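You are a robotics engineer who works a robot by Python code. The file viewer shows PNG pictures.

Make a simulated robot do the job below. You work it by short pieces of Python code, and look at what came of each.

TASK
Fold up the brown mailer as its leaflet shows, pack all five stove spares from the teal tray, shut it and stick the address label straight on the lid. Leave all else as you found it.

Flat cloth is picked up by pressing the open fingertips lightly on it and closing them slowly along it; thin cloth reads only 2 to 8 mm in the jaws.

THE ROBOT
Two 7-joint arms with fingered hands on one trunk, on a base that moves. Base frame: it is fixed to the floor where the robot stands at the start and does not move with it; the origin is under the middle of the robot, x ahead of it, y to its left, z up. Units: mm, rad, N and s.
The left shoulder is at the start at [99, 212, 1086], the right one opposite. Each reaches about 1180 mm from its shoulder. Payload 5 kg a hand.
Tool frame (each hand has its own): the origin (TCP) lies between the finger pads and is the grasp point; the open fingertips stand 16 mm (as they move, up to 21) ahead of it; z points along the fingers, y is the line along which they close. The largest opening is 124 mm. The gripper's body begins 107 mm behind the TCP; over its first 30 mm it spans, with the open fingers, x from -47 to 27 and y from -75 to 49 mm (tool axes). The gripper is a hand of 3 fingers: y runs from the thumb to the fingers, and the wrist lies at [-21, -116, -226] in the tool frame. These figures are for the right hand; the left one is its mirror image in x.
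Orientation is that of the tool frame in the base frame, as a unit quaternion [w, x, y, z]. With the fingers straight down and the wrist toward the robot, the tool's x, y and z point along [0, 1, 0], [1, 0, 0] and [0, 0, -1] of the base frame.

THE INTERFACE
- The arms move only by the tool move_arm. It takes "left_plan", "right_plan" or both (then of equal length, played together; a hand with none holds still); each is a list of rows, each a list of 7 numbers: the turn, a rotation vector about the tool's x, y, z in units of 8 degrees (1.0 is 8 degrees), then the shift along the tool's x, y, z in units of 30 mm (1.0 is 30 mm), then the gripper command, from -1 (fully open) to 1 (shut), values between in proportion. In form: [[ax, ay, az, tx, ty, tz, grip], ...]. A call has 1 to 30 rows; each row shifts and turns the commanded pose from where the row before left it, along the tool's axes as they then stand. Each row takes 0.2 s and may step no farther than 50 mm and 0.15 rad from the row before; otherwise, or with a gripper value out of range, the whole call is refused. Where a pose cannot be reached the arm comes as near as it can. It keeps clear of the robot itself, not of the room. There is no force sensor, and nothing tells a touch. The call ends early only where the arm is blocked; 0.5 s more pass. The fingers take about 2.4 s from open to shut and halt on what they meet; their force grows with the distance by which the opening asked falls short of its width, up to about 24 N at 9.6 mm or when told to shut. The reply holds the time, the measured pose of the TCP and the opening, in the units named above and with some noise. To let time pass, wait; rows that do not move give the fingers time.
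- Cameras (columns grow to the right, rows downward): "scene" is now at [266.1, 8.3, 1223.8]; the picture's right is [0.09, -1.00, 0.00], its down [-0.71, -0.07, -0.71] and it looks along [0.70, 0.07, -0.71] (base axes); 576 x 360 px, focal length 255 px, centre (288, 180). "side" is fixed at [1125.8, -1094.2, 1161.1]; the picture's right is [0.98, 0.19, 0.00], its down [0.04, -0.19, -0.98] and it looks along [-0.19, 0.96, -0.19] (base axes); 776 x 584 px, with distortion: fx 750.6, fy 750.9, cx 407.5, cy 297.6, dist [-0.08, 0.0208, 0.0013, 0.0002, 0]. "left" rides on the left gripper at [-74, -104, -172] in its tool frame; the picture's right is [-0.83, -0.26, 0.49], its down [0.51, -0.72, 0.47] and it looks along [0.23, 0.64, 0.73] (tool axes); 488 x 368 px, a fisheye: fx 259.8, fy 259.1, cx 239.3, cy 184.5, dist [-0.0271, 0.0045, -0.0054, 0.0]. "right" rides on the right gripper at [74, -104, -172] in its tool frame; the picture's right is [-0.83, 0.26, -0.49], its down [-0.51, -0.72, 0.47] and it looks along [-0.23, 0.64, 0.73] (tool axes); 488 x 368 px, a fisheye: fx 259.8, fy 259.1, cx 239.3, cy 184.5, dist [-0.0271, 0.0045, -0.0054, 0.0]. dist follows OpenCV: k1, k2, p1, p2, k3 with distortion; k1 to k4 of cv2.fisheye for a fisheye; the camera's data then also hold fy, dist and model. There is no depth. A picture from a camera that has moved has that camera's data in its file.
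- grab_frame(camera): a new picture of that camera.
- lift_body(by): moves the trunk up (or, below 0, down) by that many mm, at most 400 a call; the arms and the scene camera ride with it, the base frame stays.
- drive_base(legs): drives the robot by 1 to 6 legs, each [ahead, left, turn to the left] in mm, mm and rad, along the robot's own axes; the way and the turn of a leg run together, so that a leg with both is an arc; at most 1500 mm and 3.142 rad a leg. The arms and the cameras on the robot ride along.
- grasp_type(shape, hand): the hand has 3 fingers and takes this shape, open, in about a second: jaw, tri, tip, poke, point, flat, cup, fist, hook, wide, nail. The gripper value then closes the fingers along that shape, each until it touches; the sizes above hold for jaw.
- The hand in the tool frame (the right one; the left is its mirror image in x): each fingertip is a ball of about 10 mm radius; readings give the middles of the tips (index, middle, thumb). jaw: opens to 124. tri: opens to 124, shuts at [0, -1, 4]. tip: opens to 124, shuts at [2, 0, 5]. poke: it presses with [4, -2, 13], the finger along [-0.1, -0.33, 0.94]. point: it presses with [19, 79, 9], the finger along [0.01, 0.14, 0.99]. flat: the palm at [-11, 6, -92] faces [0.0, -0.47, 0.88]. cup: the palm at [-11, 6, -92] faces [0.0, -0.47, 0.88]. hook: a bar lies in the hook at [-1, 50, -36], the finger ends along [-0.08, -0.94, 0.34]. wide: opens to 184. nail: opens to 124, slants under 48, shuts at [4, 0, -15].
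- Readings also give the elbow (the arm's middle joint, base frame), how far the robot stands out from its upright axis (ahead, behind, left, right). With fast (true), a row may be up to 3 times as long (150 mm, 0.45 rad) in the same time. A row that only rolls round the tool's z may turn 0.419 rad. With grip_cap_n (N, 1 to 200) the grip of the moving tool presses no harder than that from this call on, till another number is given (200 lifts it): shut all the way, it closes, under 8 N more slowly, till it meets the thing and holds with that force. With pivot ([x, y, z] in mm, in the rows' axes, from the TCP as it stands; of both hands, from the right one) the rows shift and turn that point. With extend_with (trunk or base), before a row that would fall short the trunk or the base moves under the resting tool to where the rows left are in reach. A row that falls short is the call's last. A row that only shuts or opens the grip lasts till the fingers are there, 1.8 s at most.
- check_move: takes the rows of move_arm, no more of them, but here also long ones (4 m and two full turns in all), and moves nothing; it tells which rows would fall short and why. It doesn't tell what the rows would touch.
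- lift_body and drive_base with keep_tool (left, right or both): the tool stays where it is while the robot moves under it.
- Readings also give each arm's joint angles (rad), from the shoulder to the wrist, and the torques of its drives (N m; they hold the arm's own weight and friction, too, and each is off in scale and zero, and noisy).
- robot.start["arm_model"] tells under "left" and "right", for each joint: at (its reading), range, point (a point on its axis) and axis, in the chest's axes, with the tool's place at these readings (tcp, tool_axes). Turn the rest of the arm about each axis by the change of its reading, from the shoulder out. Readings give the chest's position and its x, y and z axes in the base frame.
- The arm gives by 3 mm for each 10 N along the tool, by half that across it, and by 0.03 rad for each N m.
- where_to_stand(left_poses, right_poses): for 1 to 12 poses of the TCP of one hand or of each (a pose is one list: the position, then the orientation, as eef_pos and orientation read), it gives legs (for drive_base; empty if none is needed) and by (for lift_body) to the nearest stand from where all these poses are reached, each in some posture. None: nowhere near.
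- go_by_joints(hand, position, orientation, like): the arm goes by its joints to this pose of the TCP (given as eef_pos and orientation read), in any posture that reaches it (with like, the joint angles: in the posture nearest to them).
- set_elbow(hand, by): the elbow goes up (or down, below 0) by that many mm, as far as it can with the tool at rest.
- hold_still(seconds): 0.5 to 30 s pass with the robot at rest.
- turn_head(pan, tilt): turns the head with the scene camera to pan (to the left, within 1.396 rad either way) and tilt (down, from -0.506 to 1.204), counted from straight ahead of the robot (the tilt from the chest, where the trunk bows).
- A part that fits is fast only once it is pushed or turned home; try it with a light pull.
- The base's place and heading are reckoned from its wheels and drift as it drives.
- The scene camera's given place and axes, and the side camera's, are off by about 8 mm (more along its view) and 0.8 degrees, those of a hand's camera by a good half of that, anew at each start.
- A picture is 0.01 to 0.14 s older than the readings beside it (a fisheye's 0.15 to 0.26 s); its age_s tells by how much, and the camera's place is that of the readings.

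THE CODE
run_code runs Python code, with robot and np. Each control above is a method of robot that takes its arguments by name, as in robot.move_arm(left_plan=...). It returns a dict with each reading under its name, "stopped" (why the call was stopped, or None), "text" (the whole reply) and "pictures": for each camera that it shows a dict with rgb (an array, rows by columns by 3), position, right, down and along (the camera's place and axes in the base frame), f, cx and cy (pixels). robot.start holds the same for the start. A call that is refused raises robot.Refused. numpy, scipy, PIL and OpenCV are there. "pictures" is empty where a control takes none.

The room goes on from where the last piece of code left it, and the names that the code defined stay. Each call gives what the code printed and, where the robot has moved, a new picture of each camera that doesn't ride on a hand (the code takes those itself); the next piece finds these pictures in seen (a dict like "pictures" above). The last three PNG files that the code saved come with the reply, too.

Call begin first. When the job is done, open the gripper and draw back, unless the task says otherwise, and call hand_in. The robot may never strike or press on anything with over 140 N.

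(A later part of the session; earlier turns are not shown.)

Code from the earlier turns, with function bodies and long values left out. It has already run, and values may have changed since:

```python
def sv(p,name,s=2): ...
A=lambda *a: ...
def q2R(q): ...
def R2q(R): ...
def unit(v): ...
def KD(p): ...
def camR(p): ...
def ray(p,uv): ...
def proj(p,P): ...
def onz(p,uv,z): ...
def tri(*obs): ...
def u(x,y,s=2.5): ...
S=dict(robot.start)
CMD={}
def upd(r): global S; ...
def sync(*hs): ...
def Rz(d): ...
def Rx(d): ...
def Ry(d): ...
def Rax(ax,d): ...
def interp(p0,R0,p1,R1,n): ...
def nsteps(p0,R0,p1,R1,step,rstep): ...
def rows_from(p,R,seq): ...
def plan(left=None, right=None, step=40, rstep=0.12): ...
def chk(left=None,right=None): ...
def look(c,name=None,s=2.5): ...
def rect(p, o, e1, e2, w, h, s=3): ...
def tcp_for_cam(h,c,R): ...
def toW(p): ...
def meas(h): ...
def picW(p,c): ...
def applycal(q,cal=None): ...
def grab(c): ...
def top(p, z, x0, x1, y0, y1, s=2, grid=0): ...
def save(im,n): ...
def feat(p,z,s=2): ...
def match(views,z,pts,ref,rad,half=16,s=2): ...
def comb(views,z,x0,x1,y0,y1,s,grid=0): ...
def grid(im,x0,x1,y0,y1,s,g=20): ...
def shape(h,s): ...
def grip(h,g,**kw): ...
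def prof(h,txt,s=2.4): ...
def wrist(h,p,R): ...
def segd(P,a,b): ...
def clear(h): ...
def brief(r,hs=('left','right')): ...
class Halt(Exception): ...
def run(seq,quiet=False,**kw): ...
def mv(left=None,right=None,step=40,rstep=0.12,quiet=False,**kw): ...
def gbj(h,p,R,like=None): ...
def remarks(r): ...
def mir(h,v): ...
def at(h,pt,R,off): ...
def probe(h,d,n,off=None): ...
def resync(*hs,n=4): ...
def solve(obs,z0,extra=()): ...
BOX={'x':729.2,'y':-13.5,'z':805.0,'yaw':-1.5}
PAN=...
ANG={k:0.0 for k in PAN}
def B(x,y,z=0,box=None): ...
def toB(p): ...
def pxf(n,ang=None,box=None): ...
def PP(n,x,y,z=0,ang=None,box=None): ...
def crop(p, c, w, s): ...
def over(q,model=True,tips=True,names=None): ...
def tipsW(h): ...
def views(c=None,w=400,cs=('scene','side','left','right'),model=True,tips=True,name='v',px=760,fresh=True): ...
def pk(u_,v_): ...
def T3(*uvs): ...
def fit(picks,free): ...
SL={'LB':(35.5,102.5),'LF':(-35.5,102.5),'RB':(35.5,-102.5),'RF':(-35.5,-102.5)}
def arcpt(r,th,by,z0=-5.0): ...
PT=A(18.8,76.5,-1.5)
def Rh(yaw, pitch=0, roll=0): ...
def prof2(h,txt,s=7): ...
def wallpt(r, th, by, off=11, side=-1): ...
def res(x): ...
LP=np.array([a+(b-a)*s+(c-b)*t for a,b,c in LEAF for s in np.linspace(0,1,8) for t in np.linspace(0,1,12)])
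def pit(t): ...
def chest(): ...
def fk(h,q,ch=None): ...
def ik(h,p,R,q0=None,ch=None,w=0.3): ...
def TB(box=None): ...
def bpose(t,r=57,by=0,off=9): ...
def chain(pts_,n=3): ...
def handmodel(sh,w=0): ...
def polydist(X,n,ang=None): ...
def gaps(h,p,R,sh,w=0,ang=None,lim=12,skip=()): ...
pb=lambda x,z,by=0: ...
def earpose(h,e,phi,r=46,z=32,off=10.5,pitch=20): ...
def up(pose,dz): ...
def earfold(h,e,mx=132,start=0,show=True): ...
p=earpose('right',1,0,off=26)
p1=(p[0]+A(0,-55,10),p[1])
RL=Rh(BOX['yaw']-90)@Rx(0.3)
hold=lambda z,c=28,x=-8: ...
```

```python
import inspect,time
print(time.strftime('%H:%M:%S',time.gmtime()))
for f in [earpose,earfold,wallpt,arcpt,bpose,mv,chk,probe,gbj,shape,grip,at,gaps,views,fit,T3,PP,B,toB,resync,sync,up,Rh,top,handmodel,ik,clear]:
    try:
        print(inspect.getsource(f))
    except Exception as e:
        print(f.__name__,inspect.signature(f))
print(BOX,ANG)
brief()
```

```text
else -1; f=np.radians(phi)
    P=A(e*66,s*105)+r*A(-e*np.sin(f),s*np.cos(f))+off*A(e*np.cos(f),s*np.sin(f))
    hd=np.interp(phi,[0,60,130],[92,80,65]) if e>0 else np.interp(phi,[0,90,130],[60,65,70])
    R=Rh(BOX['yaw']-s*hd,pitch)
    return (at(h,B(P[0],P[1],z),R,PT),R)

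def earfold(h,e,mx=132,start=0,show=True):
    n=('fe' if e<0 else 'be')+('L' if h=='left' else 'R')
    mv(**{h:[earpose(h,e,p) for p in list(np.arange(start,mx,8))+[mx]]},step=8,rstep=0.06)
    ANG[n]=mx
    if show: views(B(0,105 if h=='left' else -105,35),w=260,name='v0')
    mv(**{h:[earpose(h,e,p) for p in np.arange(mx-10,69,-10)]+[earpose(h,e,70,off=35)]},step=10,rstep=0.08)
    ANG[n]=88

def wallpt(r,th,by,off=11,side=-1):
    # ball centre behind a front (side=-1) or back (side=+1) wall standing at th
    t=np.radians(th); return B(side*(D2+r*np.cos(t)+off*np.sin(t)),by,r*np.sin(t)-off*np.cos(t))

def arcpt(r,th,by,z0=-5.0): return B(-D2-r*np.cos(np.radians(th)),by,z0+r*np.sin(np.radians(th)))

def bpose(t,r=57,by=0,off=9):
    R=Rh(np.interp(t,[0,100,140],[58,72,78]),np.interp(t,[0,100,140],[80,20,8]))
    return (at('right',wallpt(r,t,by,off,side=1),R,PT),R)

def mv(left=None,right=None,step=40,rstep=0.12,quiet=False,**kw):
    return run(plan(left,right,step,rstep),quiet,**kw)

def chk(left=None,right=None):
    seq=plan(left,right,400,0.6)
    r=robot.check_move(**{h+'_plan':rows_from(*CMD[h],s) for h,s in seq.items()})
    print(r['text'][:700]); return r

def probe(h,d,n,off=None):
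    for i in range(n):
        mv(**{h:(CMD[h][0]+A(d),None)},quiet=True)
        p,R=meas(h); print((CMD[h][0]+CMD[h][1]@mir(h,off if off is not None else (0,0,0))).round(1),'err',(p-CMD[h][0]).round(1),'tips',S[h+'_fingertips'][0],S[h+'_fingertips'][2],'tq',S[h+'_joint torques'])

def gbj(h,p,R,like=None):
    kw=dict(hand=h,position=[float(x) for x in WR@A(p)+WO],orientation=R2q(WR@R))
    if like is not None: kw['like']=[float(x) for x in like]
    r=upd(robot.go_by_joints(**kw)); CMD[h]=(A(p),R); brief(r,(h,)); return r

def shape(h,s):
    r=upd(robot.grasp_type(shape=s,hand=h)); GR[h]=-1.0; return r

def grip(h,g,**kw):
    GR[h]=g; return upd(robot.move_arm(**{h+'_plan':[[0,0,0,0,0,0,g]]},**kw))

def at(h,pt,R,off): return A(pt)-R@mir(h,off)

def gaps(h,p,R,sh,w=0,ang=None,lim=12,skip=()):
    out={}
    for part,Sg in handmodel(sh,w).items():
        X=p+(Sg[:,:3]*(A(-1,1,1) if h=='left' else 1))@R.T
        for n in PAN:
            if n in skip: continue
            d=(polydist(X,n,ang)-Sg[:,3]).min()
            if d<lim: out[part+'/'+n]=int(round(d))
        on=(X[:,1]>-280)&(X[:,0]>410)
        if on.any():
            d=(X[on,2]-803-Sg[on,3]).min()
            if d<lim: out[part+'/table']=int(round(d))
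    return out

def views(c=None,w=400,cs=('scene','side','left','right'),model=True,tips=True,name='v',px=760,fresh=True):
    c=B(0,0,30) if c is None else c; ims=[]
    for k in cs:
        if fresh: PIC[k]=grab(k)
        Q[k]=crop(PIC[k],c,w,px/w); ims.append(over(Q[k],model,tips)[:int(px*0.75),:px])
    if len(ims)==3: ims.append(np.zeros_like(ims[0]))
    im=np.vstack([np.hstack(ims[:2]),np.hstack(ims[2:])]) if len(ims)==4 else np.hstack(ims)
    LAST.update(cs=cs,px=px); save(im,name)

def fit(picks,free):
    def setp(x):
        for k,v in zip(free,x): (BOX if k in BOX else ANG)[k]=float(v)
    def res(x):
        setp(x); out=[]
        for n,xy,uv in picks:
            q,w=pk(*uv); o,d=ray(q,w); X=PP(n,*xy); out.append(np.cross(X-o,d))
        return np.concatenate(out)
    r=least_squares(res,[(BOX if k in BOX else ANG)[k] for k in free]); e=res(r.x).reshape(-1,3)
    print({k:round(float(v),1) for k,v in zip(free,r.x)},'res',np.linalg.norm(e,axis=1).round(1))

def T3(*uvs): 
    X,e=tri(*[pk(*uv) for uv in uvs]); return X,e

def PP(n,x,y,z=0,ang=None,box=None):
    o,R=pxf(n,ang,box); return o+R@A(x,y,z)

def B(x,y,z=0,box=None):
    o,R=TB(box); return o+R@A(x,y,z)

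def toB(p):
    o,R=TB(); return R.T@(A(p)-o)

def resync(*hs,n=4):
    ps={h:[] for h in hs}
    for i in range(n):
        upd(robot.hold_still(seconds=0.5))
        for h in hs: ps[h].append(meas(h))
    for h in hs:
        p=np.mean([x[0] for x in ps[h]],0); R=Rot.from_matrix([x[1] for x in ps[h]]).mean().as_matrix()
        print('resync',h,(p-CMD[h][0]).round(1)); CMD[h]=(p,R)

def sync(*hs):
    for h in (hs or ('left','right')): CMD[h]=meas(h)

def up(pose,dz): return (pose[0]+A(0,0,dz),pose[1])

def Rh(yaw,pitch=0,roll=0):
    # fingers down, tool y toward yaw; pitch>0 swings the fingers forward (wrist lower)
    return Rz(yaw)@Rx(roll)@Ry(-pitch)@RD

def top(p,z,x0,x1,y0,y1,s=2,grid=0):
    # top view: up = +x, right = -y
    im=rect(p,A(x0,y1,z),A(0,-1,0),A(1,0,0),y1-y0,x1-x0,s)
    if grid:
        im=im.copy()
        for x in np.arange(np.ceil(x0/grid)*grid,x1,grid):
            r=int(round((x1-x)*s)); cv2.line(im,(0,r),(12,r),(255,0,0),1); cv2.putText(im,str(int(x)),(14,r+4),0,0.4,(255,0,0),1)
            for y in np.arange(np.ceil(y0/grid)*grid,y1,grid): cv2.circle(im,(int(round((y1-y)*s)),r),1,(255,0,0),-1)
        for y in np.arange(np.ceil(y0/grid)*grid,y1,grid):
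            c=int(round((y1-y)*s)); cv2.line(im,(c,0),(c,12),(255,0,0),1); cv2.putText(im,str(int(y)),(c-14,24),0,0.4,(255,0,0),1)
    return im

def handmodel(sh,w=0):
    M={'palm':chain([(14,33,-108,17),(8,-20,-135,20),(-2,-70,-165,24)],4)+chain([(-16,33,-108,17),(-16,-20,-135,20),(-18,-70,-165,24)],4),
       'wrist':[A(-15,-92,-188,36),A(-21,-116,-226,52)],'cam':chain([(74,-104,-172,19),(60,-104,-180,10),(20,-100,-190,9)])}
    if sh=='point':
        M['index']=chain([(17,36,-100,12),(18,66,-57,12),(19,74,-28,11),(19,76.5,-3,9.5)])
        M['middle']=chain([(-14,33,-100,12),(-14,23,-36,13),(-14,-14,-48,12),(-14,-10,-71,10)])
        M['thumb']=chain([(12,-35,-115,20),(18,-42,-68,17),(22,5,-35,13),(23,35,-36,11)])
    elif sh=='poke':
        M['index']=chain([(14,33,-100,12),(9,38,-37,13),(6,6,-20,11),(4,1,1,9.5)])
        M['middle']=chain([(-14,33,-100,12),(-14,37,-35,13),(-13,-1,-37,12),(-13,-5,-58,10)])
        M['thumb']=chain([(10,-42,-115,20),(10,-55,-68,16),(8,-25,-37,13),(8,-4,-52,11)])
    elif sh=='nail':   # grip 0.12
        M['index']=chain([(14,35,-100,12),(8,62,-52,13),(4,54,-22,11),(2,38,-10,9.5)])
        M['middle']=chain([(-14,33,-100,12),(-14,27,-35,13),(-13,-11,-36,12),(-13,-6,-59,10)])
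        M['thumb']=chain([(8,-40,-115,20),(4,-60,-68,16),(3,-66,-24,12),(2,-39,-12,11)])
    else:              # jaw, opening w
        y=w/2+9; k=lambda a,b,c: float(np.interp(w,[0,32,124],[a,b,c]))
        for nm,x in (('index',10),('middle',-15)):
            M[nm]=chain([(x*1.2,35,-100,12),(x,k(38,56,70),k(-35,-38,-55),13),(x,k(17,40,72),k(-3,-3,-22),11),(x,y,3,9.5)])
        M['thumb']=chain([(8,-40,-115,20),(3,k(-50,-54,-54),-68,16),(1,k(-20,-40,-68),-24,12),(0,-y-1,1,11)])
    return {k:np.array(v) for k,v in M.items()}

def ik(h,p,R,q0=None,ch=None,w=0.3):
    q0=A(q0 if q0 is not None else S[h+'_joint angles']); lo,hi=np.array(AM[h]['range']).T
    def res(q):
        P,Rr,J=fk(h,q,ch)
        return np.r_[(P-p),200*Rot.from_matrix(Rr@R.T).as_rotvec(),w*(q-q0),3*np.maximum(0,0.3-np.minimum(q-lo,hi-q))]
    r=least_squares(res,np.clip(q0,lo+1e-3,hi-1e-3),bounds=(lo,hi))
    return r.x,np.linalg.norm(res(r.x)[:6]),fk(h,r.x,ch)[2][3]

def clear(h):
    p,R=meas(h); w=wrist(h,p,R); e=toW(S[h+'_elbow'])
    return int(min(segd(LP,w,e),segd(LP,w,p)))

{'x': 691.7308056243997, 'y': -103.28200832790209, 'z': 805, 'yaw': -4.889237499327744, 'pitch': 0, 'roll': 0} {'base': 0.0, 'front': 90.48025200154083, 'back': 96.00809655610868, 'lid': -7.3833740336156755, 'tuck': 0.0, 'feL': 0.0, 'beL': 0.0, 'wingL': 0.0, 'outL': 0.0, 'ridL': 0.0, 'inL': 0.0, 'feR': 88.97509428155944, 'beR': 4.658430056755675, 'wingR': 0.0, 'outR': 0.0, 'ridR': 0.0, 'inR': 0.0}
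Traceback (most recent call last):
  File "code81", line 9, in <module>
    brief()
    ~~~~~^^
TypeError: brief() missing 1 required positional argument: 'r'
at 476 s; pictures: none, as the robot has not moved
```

```python
print(PAN)
views(B(0,-30,35),w=480,name='v')
r=upd(robot.hold_still(seconds=0.5)); brief(r)
```

```text
{'base': (None, None, None, [(-67, -109), (67, -109), (67, 109), (-67, 109)]), 'front': ('base', (-67, 0), (0, 1), [(-67, -105), (-136, -105), (-136, -11), (-126, 0), (-136, 11), (-136, 105), (-67, 105)]), 'back': ('base', (67, 0), (0, -1), [(67, -105), (135, -105), (135, 105), (67, 105)]), 'lid': ('back', (135, 0), (0, -1), [(135, -97), (263, -97), (263, 97), (135, 97)]), 'tuck': ('lid', (263, 0), (0, -1), [(263, -93), (312, -93), (328, -77), (328, 77), (312, 93), (263, 93)]), 'feL': ('front', (0, 105), (1, 0), [(-70, 105), (-70, 168), (-119, 168), (-133, 144), (-133, 105)]), 'beL': ('back', (0, 105), (1, 0), [(70, 105), (70, 168), (119, 168), (133, 144), (133, 105)]), 'wingL': ('lid', (0, 97), (1, 0), [(137, 97), (146, 118), (165, 139), (194, 157), (238, 157), (258, 97)]), 'outL': ('base', (0, 109), (1, 0), [(-68, 109), (-68, 177), (68, 177), (68, 109)]), 'ridL': ('outL', (0, 177), (1, 0), [(-64, 177), (-64, 184), (64, 184), (64, 177)]), 'inL': ('ridL', (0, 184), (1, 0), [(-64, 184), (-61, 251), (61, 251), (64, 184)]), 'feR': ('front', (0, -105), (-1, 0), [(-70, -105), (-70, -168), (-119, -168), (-133, -144), (-133, -105)]), 'beR': ('back', (0, -105), (-1, 0), [(70, -105), (70, -168), (119, -168), (133, -144), (133, -105)]), 'wingR': ('lid', (0, -97), (-1, 0), [(137, -97), (146, -118), (165, -139), (194, -157), (238, -157), (258, -97)]), 'outR': ('base', (0, -109), (-1, 0), [(-68, -109), (-68, -177), (68, -177), (68, -109)]), 'ridR': ('outR',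 (0, -177), (-1, 0), [(-64, -177), (-64, -184), (64, -184), (64, -177)]), 'inR': ('ridR', (0, -184), (-1, 0), [(-64, -184), (-61, -251), (61, -251), (64, -184)])}
left [684.6 -74.9 816.6] err [-1.5 -0.2  9.6] [-1.9 -0.4 -0.4] w 117.3 elb [ 397.  343. 1093.] clr 166 q [ 1.25  0.68 -1.23  1.56  1.64 -1.06 -1.01]
right [ 696.7 -462.9  919.7] err [-1.4 -1.3  0.3] [-0.  -0.2  0. ] w 0.0 elb [ 215. -701. 1022.] clr 277 q [ 0.68  0.83 -0.23  1.67  1.6  -1.23 -0.94]
at 476 s; pictures: scene, side, v.png
```

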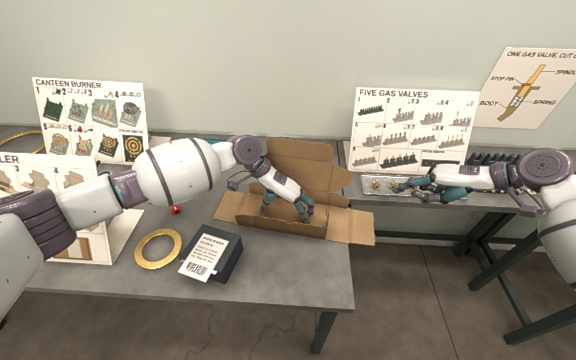

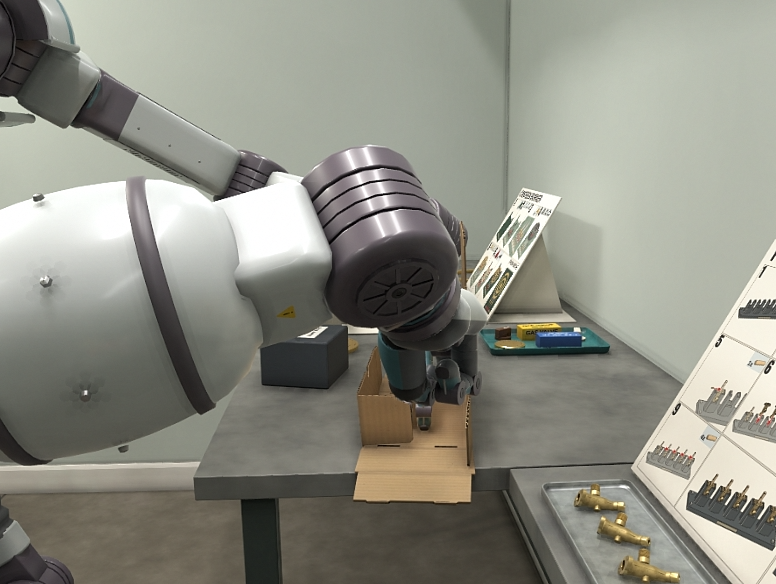

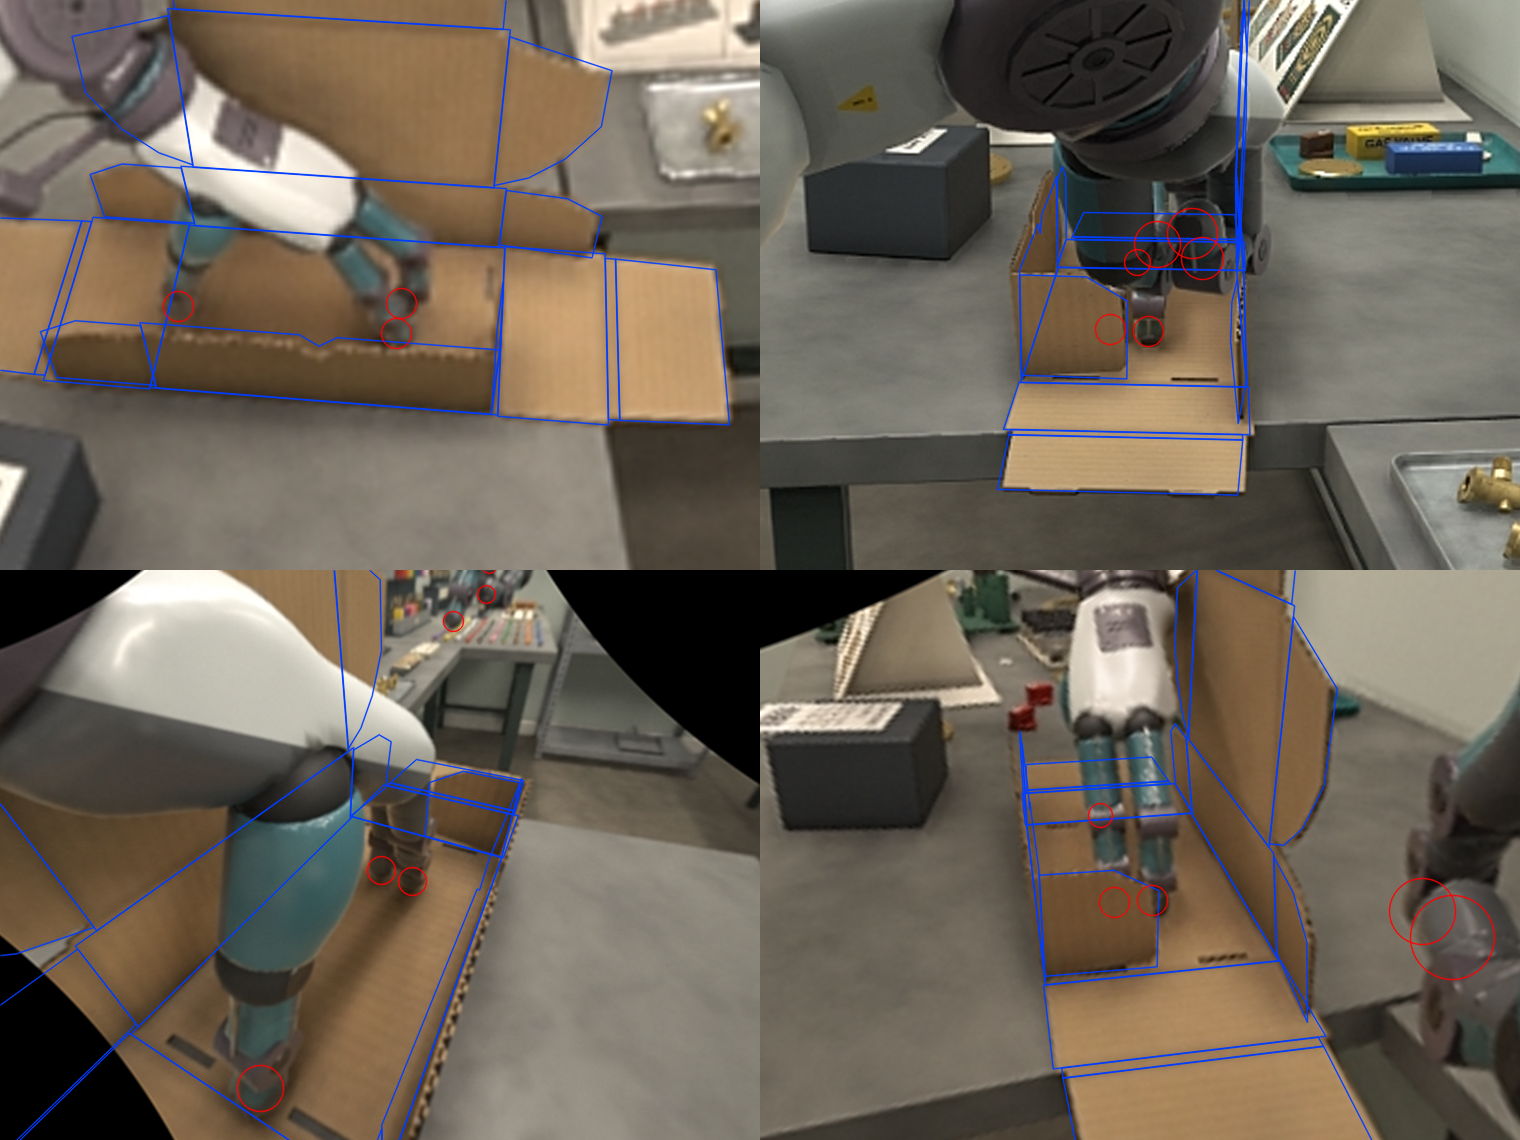

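```python
for r_,z_,pt_ in [(52,17,18),(48,17,25),(48,17,35)]:
    print('r,z,pitch',r_,z_,pt_)
    for phi in [0,20,40,60,80,100,120,134]:
        a=dict(ANG); a['beR']=phi
        p,R=earpose('right',1,phi,r=r_,z=z_,pitch=pt_)
        print(phi,p.round(0),gaps('right',p,R,'point',ang=a,lim=10))
```

```text
r,z,pitch 52 17 18
0 [ 770. -339.  797.] {'index/beR': 2}
20 [ 746. -339.  797.] {'index/beR': 2, 'index/outR': 9}
40 [ 724. -332.  797.] {'index/beR': 2, 'index/outR': 9}
60 [ 706. -320.  797.] {'index/beR': 2, 'index/outR': 9}
80 [ 692. -303.  797.] {'index/beR': 2, 'index/outR': 9}
100 [ 684. -284.  797.] {'index/base': 9, 'index/feR': 5, 'index/beR': 1, 'index/outR': 9}
120 [ 683. -265.  797.] {'index/base': 9, 'index/feR': 2, 'index/beR': 1}
134 [ 687. -253.  797.] {'index/base': 9, 'index/feR': 8, 'index/beR': 1, 'thumb/feR': 3}
r,z,pitch 48 17 25
0 [ 770. -332.  788.] {'index/beR': 2, 'thumb/inR': 9}
20 [ 748. -332.  788.] {'index/beR': 2, 'index/outR': 9, 'thumb/inR': 4}
40 [ 728. -326.  788.] {'index/beR': 2, 'index/outR': 9, 'middle/inR': 9, 'thumb/inR': 4}
60 [ 710. -315.  788.] {'index/beR': 2, 'index/outR': 9, 'middle/inR': 9, 'thumb/inR': 4}
80 [ 697. -299.  788.] {'index/beR': 2, 'index/outR': 9, 'middle/inR': 9, 'thumb/inR': 4}
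100 [ 689. -282.  788.] {'index/base': 9, 'index/feR': 9, 'index/beR': 1, 'index/outR': 9, 'middle/inR': 9, 'thumb/outR': 5, 'thumb/ridR': 4, 'thumb/inR': 4}
120 [ 688. -264.  788.] {'index/base': 9, 'index/feR': 4, 'index/beR': 1, 'middle/inR': 9, 'thumb/outR': 4, 'thumb/ridR': 6, 'thumb/inR': 7, 'thumb/table': 6}
134 [ 691. -253.  788.] {'index/base': 9, 'index/feR': 6, 'index/beR': 1, 'middle/ridR': 9, 'middle/inR': 9, 'thumb/feR': 8, 'thumb/outR': 4, 'thumb/ridR': 8, 'thumb/inR': 8, 'thumb/table': 6}
r,z,pitch 48 17 35
0 [ 771. -325.  777.] {'index/beR': 2, 'thumb/inR': 2}
20 [ 749. -325.  777.] {'index/beR': 2, 'index/outR': 9, 'thumb/inR': -11}
40 [ 729. -319.  777.] {'index/beR': 2, 'index/outR': 9, 'middle/inR': -7, 'thumb/inR': -11}
60 [ 712. -308.  777.] {'index/beR': 2, 'index/outR': 9, 'middle/inR': -9, 'thumb/ridR': 9, 'thumb/inR': -12}
80 [ 699. -293.  777.] {'index/beR': 2, 'index/outR': 9, 'middle/outR': 9, 'middle/ridR': 4, 'middle/inR': -9, 'thumb/outR': 4, 'thumb/ridR': -1, 'thumb/inR': -12}
100 [ 692. -276.  777.] {'index/base': 9, 'index/feR': 10, 'index/beR': 2, 'index/outR': 9, 'middle/outR': 2, 'middle/ridR': -1, 'middle/inR': -9, 'thumb/outR': -9, 'thumb/ridR': -10, 'thumb/inR': -13, 'thumb/table': -1}
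120 [ 691. -258.  777.] {'index/base': 9, 'index/feR': 4, 'index/beR': 1, 'middle/outR': -2, 'middle/ridR': -5, 'middle/inR': -9, 'middle/table': 0, 'thumb/outR': -10, 'thumb/ridR': -11, 'thumb/inR': -13, 'thumb/table': -9}
134 [ 695. -247.  777.] {'index/base': 9, 'index/feR': 3, 'index/beR': 1, 'middle/outR': -5, 'middle/ridR': -9, 'middle/inR': -9, 'middle/table': -3, 'thumb/feR': 9, 'thumb/outR': -11, 'thumb/ridR': -12, 'thumb/inR': -13, 'thumb/table': -9}
at 476 s; pictures: none, as the robot has not moved
```

```python
ep=lambda phi,off=10.5: earpose('right',1,phi,r=49,z=17,pitch=18,off=off)
p0=ep(0,26); p1=(p0[0]+A(0,-55,0),p0[1])
print(p1[0], gaps('right',*p1,'point',lim=25), gaps('right',*p0,'point',lim=25))
mv(right=[up(p1,60),p1],step=30)
mv(right=[p0],step=15)
mv(right=[ep(p) for p in [0,8,16,24,32,40]],step=8,rstep=0.06)
ANG['beR']=40
views(B(20,-100,35),w=300,name='v')
```

```text
[ 785.403 -392.711  796.934] {} {'index/beR': 21, 'index/outR': 21, 'index/table': 11}
right [ 787.1 -394.4  797. ] err [ 1.7 -1.7  0.1] [ 0.2  0.  -0.1] w 0.0 elb [ 358. -579. 1006.] clr 154 q [ 0.99  0.52 -0.44  1.03  1.63 -1.47 -1.52]
right [ 785.5 -337.8  796.3] err [ 0.1 -0.1 -0.6] [ 0.  0. -0.] w 0.0 elb [ 357. -563.  999.] clr 153 q [ 0.98  0.49 -0.48  1.1   1.61 -1.41 -1.44]
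right [ 728.  -331.9  796.6] err [ 1.8 -1.7 -0.3] [ 0.  -0.2 -0.1] w 0.0 elb [ 282. -601.  966.] clr 210 q [ 0.78  0.58 -0.42  1.42  1.57 -1.26 -1.23]
at 486 s; pictures: scene, side, v.png
```

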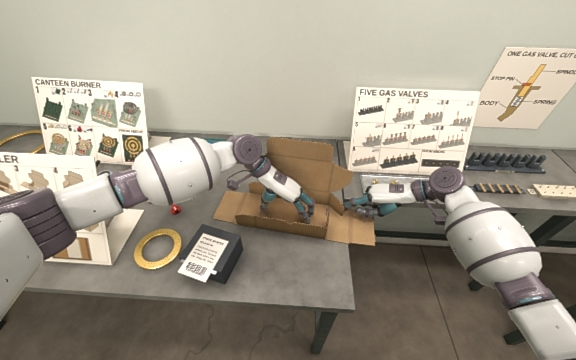

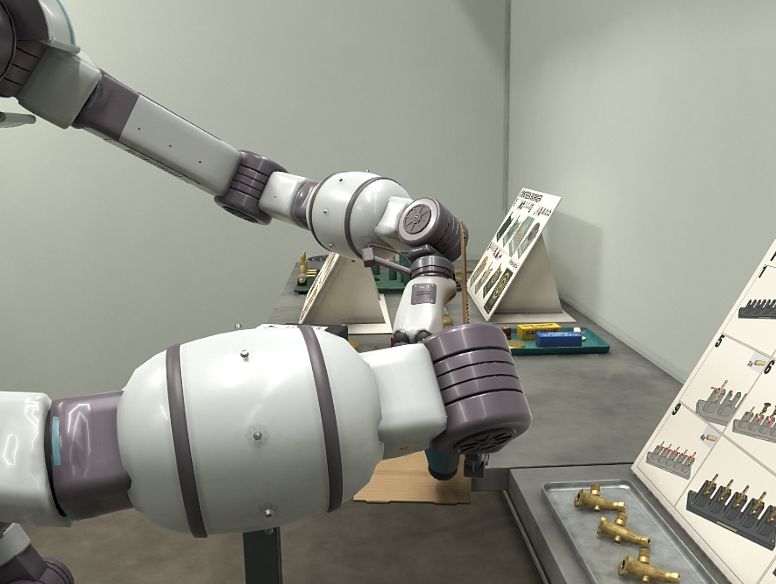

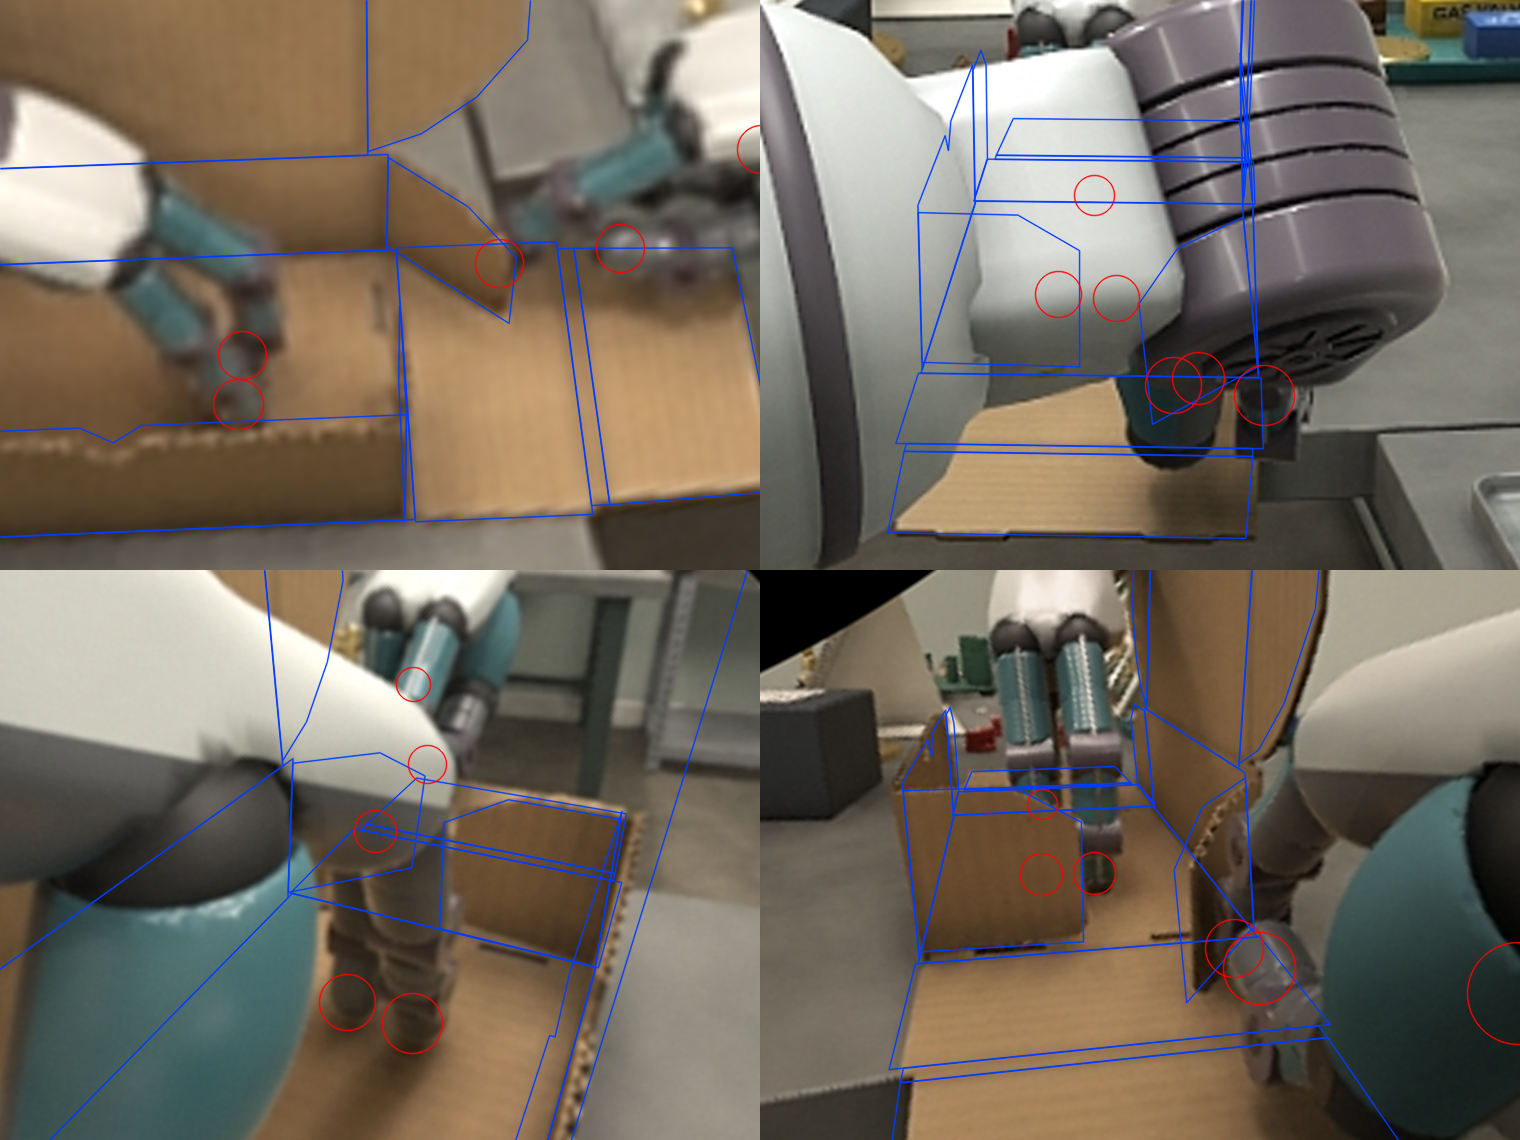

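```python
mv(right=[ep(p) for p in [48,56,64,72,80,88,96,104,112,120,127,133]],step=8,rstep=0.06)
ANG['beR']=133
views(B(20,-100,35),w=300,name='v0')
mv(right=[ep(p) for p in [123,113,103,93,83,73]]+[ep(70,35)],step=10,rstep=0.08)
ANG['beR']=88
p,R=CMD['right']
mv(right=[(p+A(-10,-60,40),R),(A(660,-463,920),Rh(65,15))],step=30)
views(B(20,-100,35),w=300,name='v')
```

```text
right [ 689.5 -257.2  796.3] err [ 1.3 -0.9 -0.6] [ 0.  -0.1 -0.1] w 0.0 elb [ 216. -598.  932.] clr 249 q [ 0.6   0.57 -0.43  1.74  1.23 -0.96 -0.74]
right [ 708.3 -335.7  796.5] err [ 1.2 -1.  -0.4] [ 0.2 -0.1 -0.2] w 118.9 elb [ 246. -621.  961.] clr 230 q [ 0.7   0.62 -0.4   1.53  1.54 -1.15 -1.12]
right [ 660.5 -462.1  918.5] err [ 0.5  0.9 -1.5] [-0.  -0.2 -0.1] w 118.9 elb [ 179. -721. 1031.] clr 310 q [ 0.58  0.89 -0.19  1.77  1.63 -1.19 -0.91]
at 499 s; pictures: scene, side, v0.png, v.png
```

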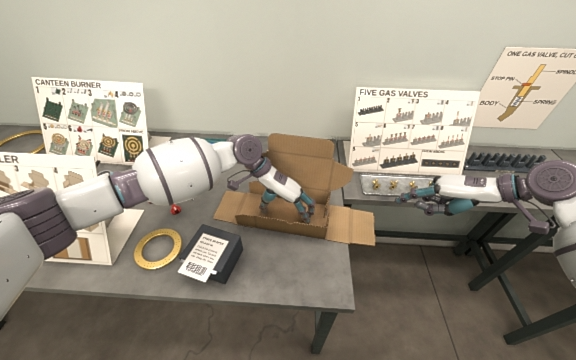

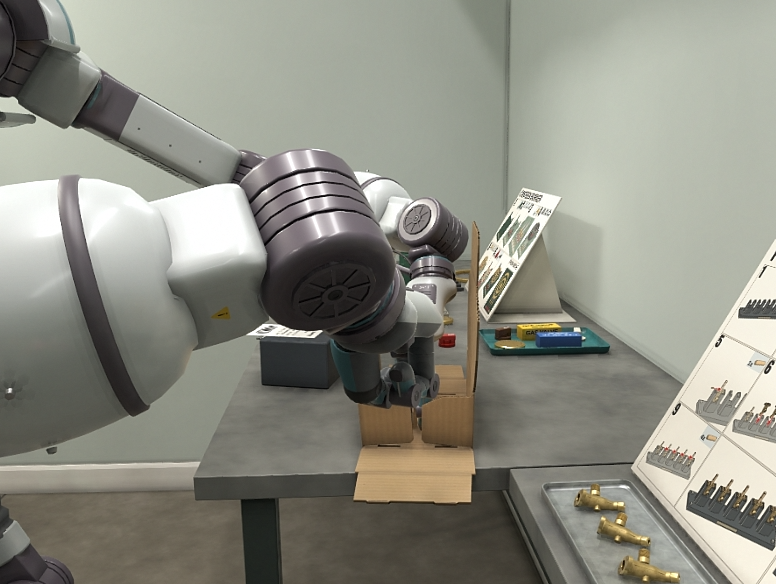

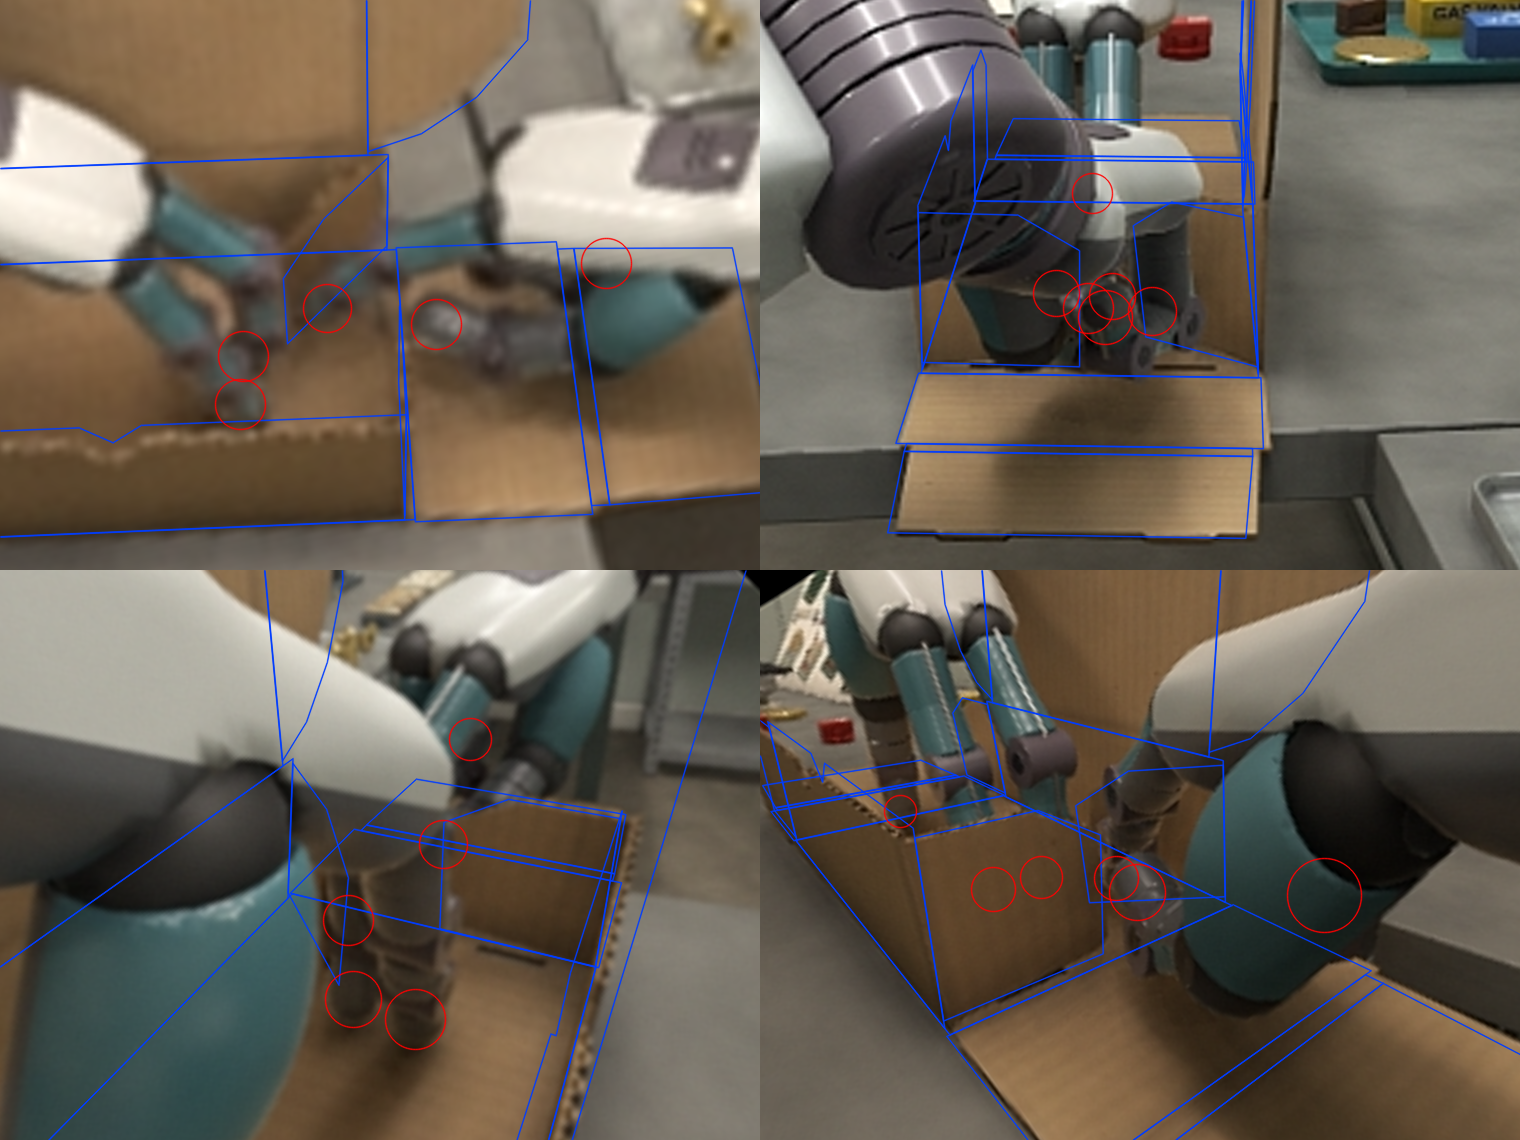

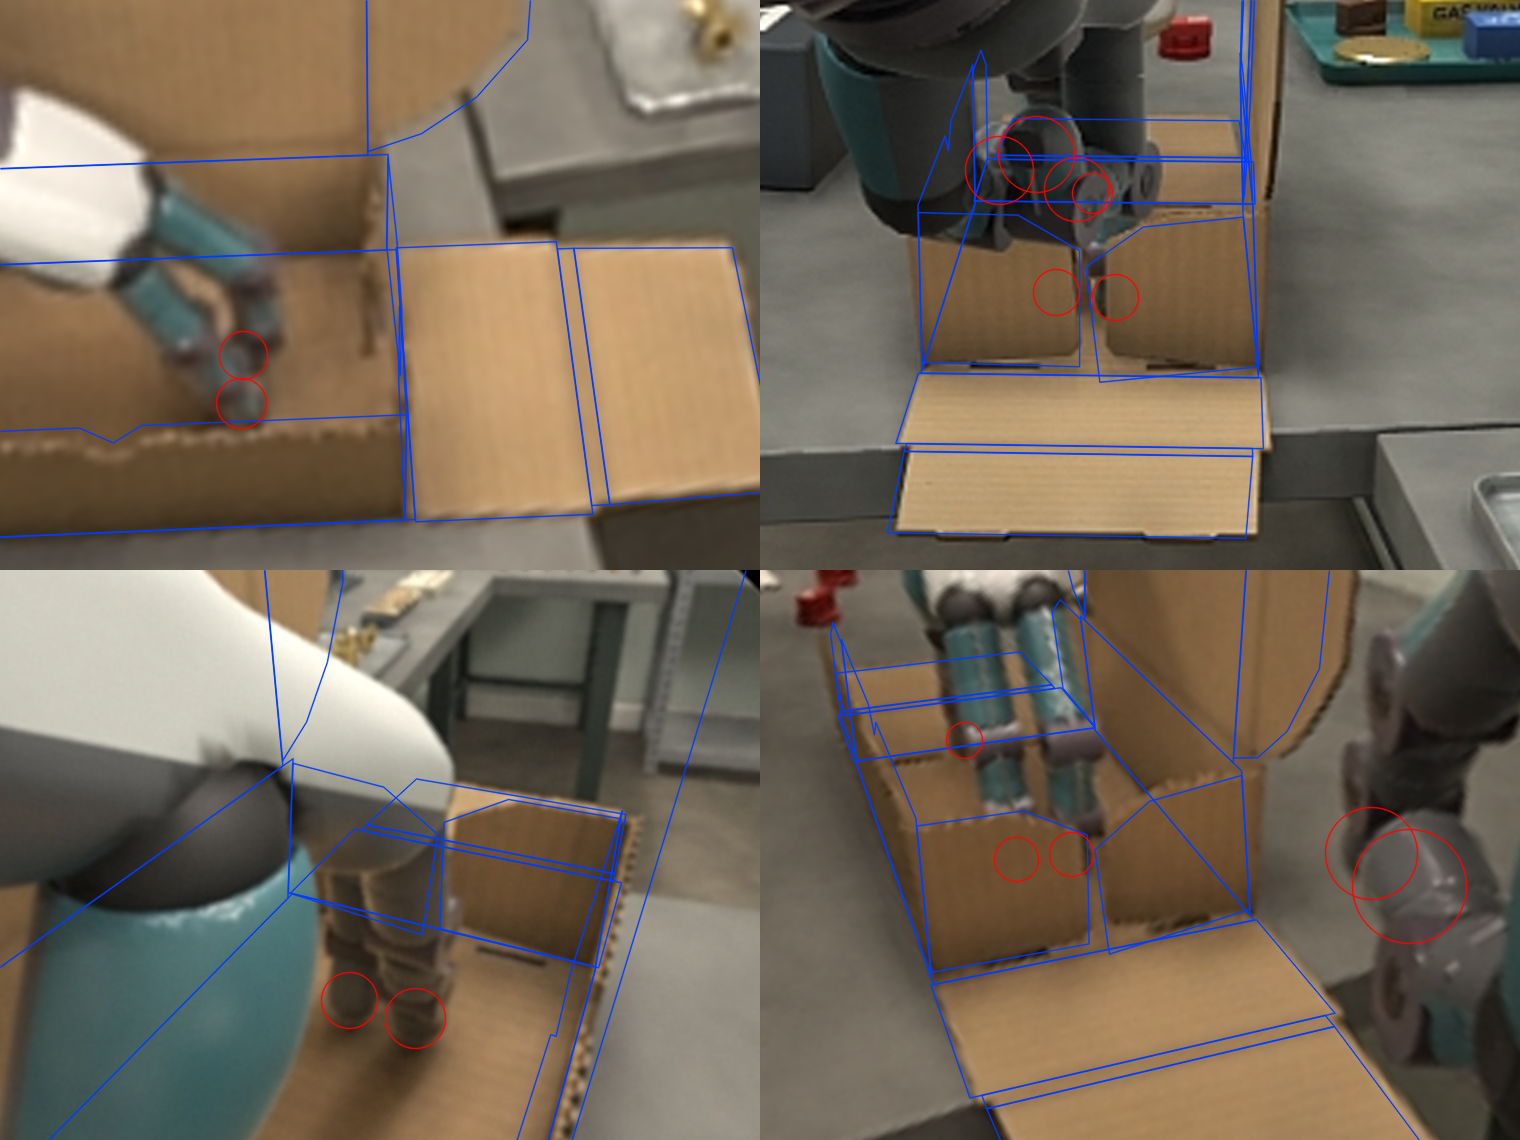

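```python
ANG.update(front=87,back=90,lid=-1,beR=95)
mv(left=[up(CMD['left'],25),up(CMD['left'],130)],step=25)
BLK=np.array([(555,30),(453,54),(479,170),(581,146)],float)
def blockd(X):
    from matplotlib.path import Path
def polyd2(P,poly):
    d=np.full(len(P),1e9); sg=[]
    for a,b in zip(poly,np.roll(poly,-1,0)):
        t=np.clip(((P-a)@(b-a))/((b-a)@(b-a)),0,1); d=np.minimum(d,np.linalg.norm(P-a-t[:,None]*(b-a),axis=1))
        sg.append(np.sign((b-a)[0]*(P-a)[:,1]-(b-a)[1]*(P-a)[:,0]))
    ins=np.abs(np.sum(sg,0))==len(poly)
    return np.where(ins,0,d)
OBS={'block':(BLK,880),'knob1':(np.array([(645,265),(690,265),(690,310),(645,310)],float),845),'knob2':(np.array([(735,272),(780,272),(780,318),(735,318)],float),845),'tray':(np.array([(830,210),(1055,210),(1055,365),(830,365)],float),840)}
def gaps2(h,p,R,sh,w=0,ang=None,lim=12,skip=()):
    out=gaps(h,p,R,sh,w,ang,lim,skip)
    for part,Sg in handmodel(sh,w).items():
        X=p+(Sg[:,:3]*(A(-1,1,1) if h=='left' else 1))@R.T
        for n,(poly,zt) in OBS.items():
            d=(np.hypot(polyd2(X[:,:2],poly),np.maximum(0,X[:,2]-zt))-Sg[:,3]).min()
            if d<lim+10: out[part+'/'+n]=int(round(d))
    return out
RR=Rh(BOX['yaw']+90)
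a=dict(ANG); a.update(feL=134,beL=134)
for w in (70,90):
  for c in [(-8,-20),(-14,-15)]:
    print(w,c,gaps2('right',B(*c,13),RR,'jaw',w,ang=a,lim=20,skip=('base',)))
def epL(e,phi,off=10.5,r=49,z=18,pitch=16):
    f=np.radians(phi)
    P=A(e*66,105)+r*A(-e*np.sin(f),np.cos(f))+off*A(e*np.cos(f),np.sin(f))
    hd=np.interp(phi,[0,60,130],[88,78,65]) if e>0 else np.interp(phi,[0,90,130],[85,82,80])
    R=Rh(BOX['yaw']-hd,pitch)
    return (at('left',B(P[0],P[1],z),R,PT),R)
for e,n in ((-1,'feL'),(1,'beL')):
    for phi in [0,30,60,90,120,132]:
        a=dict(ANG); a[n]=phi
        if e>0: a['feL']=90
        p,R=epL(e,phi); q,er,el=ik('left',p,R)
        print(n,phi,p.round(0),gaps2('left',p,R,'point',ang=a,lim=8),round(er,1),q.round(2),int(min(segd(LP,wrist('left',p,R),el),999)))
views(B(0,60,35),w=420,name='v')
```

```text
left [684.8 -75.1 938. ] err [-1.3 -0.4  1. ] [ 0.2 -0.   0. ] w 120.6 elb [ 414.  359. 1145.] clr 179 q [ 1.4   0.72 -1.2   1.7   1.67 -1.18 -0.84]
70 (-8, -20) {'wrist/tuck': 19, 'index/feL': 8, 'index/table': 2, 'middle/beL': 12, 'middle/table': 2, 'thumb/feR': 19, 'thumb/beR': 17, 'thumb/table': 3}
70 (-14, -15) {'index/feL': 2, 'index/table': 2, 'middle/feL': 17, 'middle/beL': 13, 'middle/table': 2, 'thumb/table': 3}
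90 (-8, -20) {'wrist/tuck': 19, 'index/feL': 6, 'index/table': 2, 'middle/beL': 11, 'middle/table': 2, 'thumb/feR': 16, 'thumb/beR': 14, 'thumb/table': 3}
90 (-14, -15) {'index/feL': 1, 'index/table': 2, 'middle/feL': 16, 'middle/beL': 12, 'middle/table': 2, 'thumb/table': 3}
feL 0 [647. 130. 800.] {'index/feL': -3} 0.0 [ 0.99  0.98 -0.97  1.51  2.08 -1.09 -1.5 ] 44
feL 30 [672. 127. 800.] {'index/feL': 0} 0.0 [ 1.01  0.94 -0.96  1.45  2.06 -1.11 -1.49] 44
feL 60 [691. 111. 800.] {'index/feL': 0} 0.0 [ 1.04  0.9  -0.96  1.42  2.03 -1.1  -1.46] 52
feL 90 [699.  87. 800.] {'index/feL': 1} 0.0 [ 1.05  0.87 -0.97  1.42  2.01 -1.07 -1.41] 66
feL 120 [694.  62. 800.] {'index/feL': 2} 0.0 [ 1.04  0.86 -0.99  1.48  1.98 -1.01 -1.35] 81
feL 132 [688.  53. 800.] {'index/feL': 2} 0.0 [ 1.04  0.87 -1.    1.5   1.96 -0.98 -1.32] 87
beL 0 [804. 116. 800.] {'index/beL': -2} 0.0 [ 1.23  0.63 -0.96  0.91  1.99 -1.37 -1.65] 68
beL 30 [771. 118. 800.] {'index/beL': 0} 0.0 [ 1.15  0.74 -0.95  1.12  2.01 -1.24 -1.53] 49
beL 60 [742. 107. 800.] {'index/beL': 1} 0.0 [ 1.08  0.82 -0.95  1.3   2.   -1.09 -1.42] 52
beL 90 [721.  86. 800.] {'index/beL': 1} 0.0 [ 1.03  0.88 -0.97  1.45  1.96 -0.93 -1.28] 68
beL 120 [713.  60. 800.] {'index/feL': 7, 'index/beL': 2} 0.0 [ 1.02  0.9  -1.01  1.55  1.89 -0.79 -1.13] 87
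beL 132 [714.  50. 800.] {'index/beL': 2, 'thumb/feL': 7} 0.0 [ 1.03  0.9  -1.03  1.57  1.86 -0.75 -1.07] 95
at 503 s; pictures: scene, side, v.png
```

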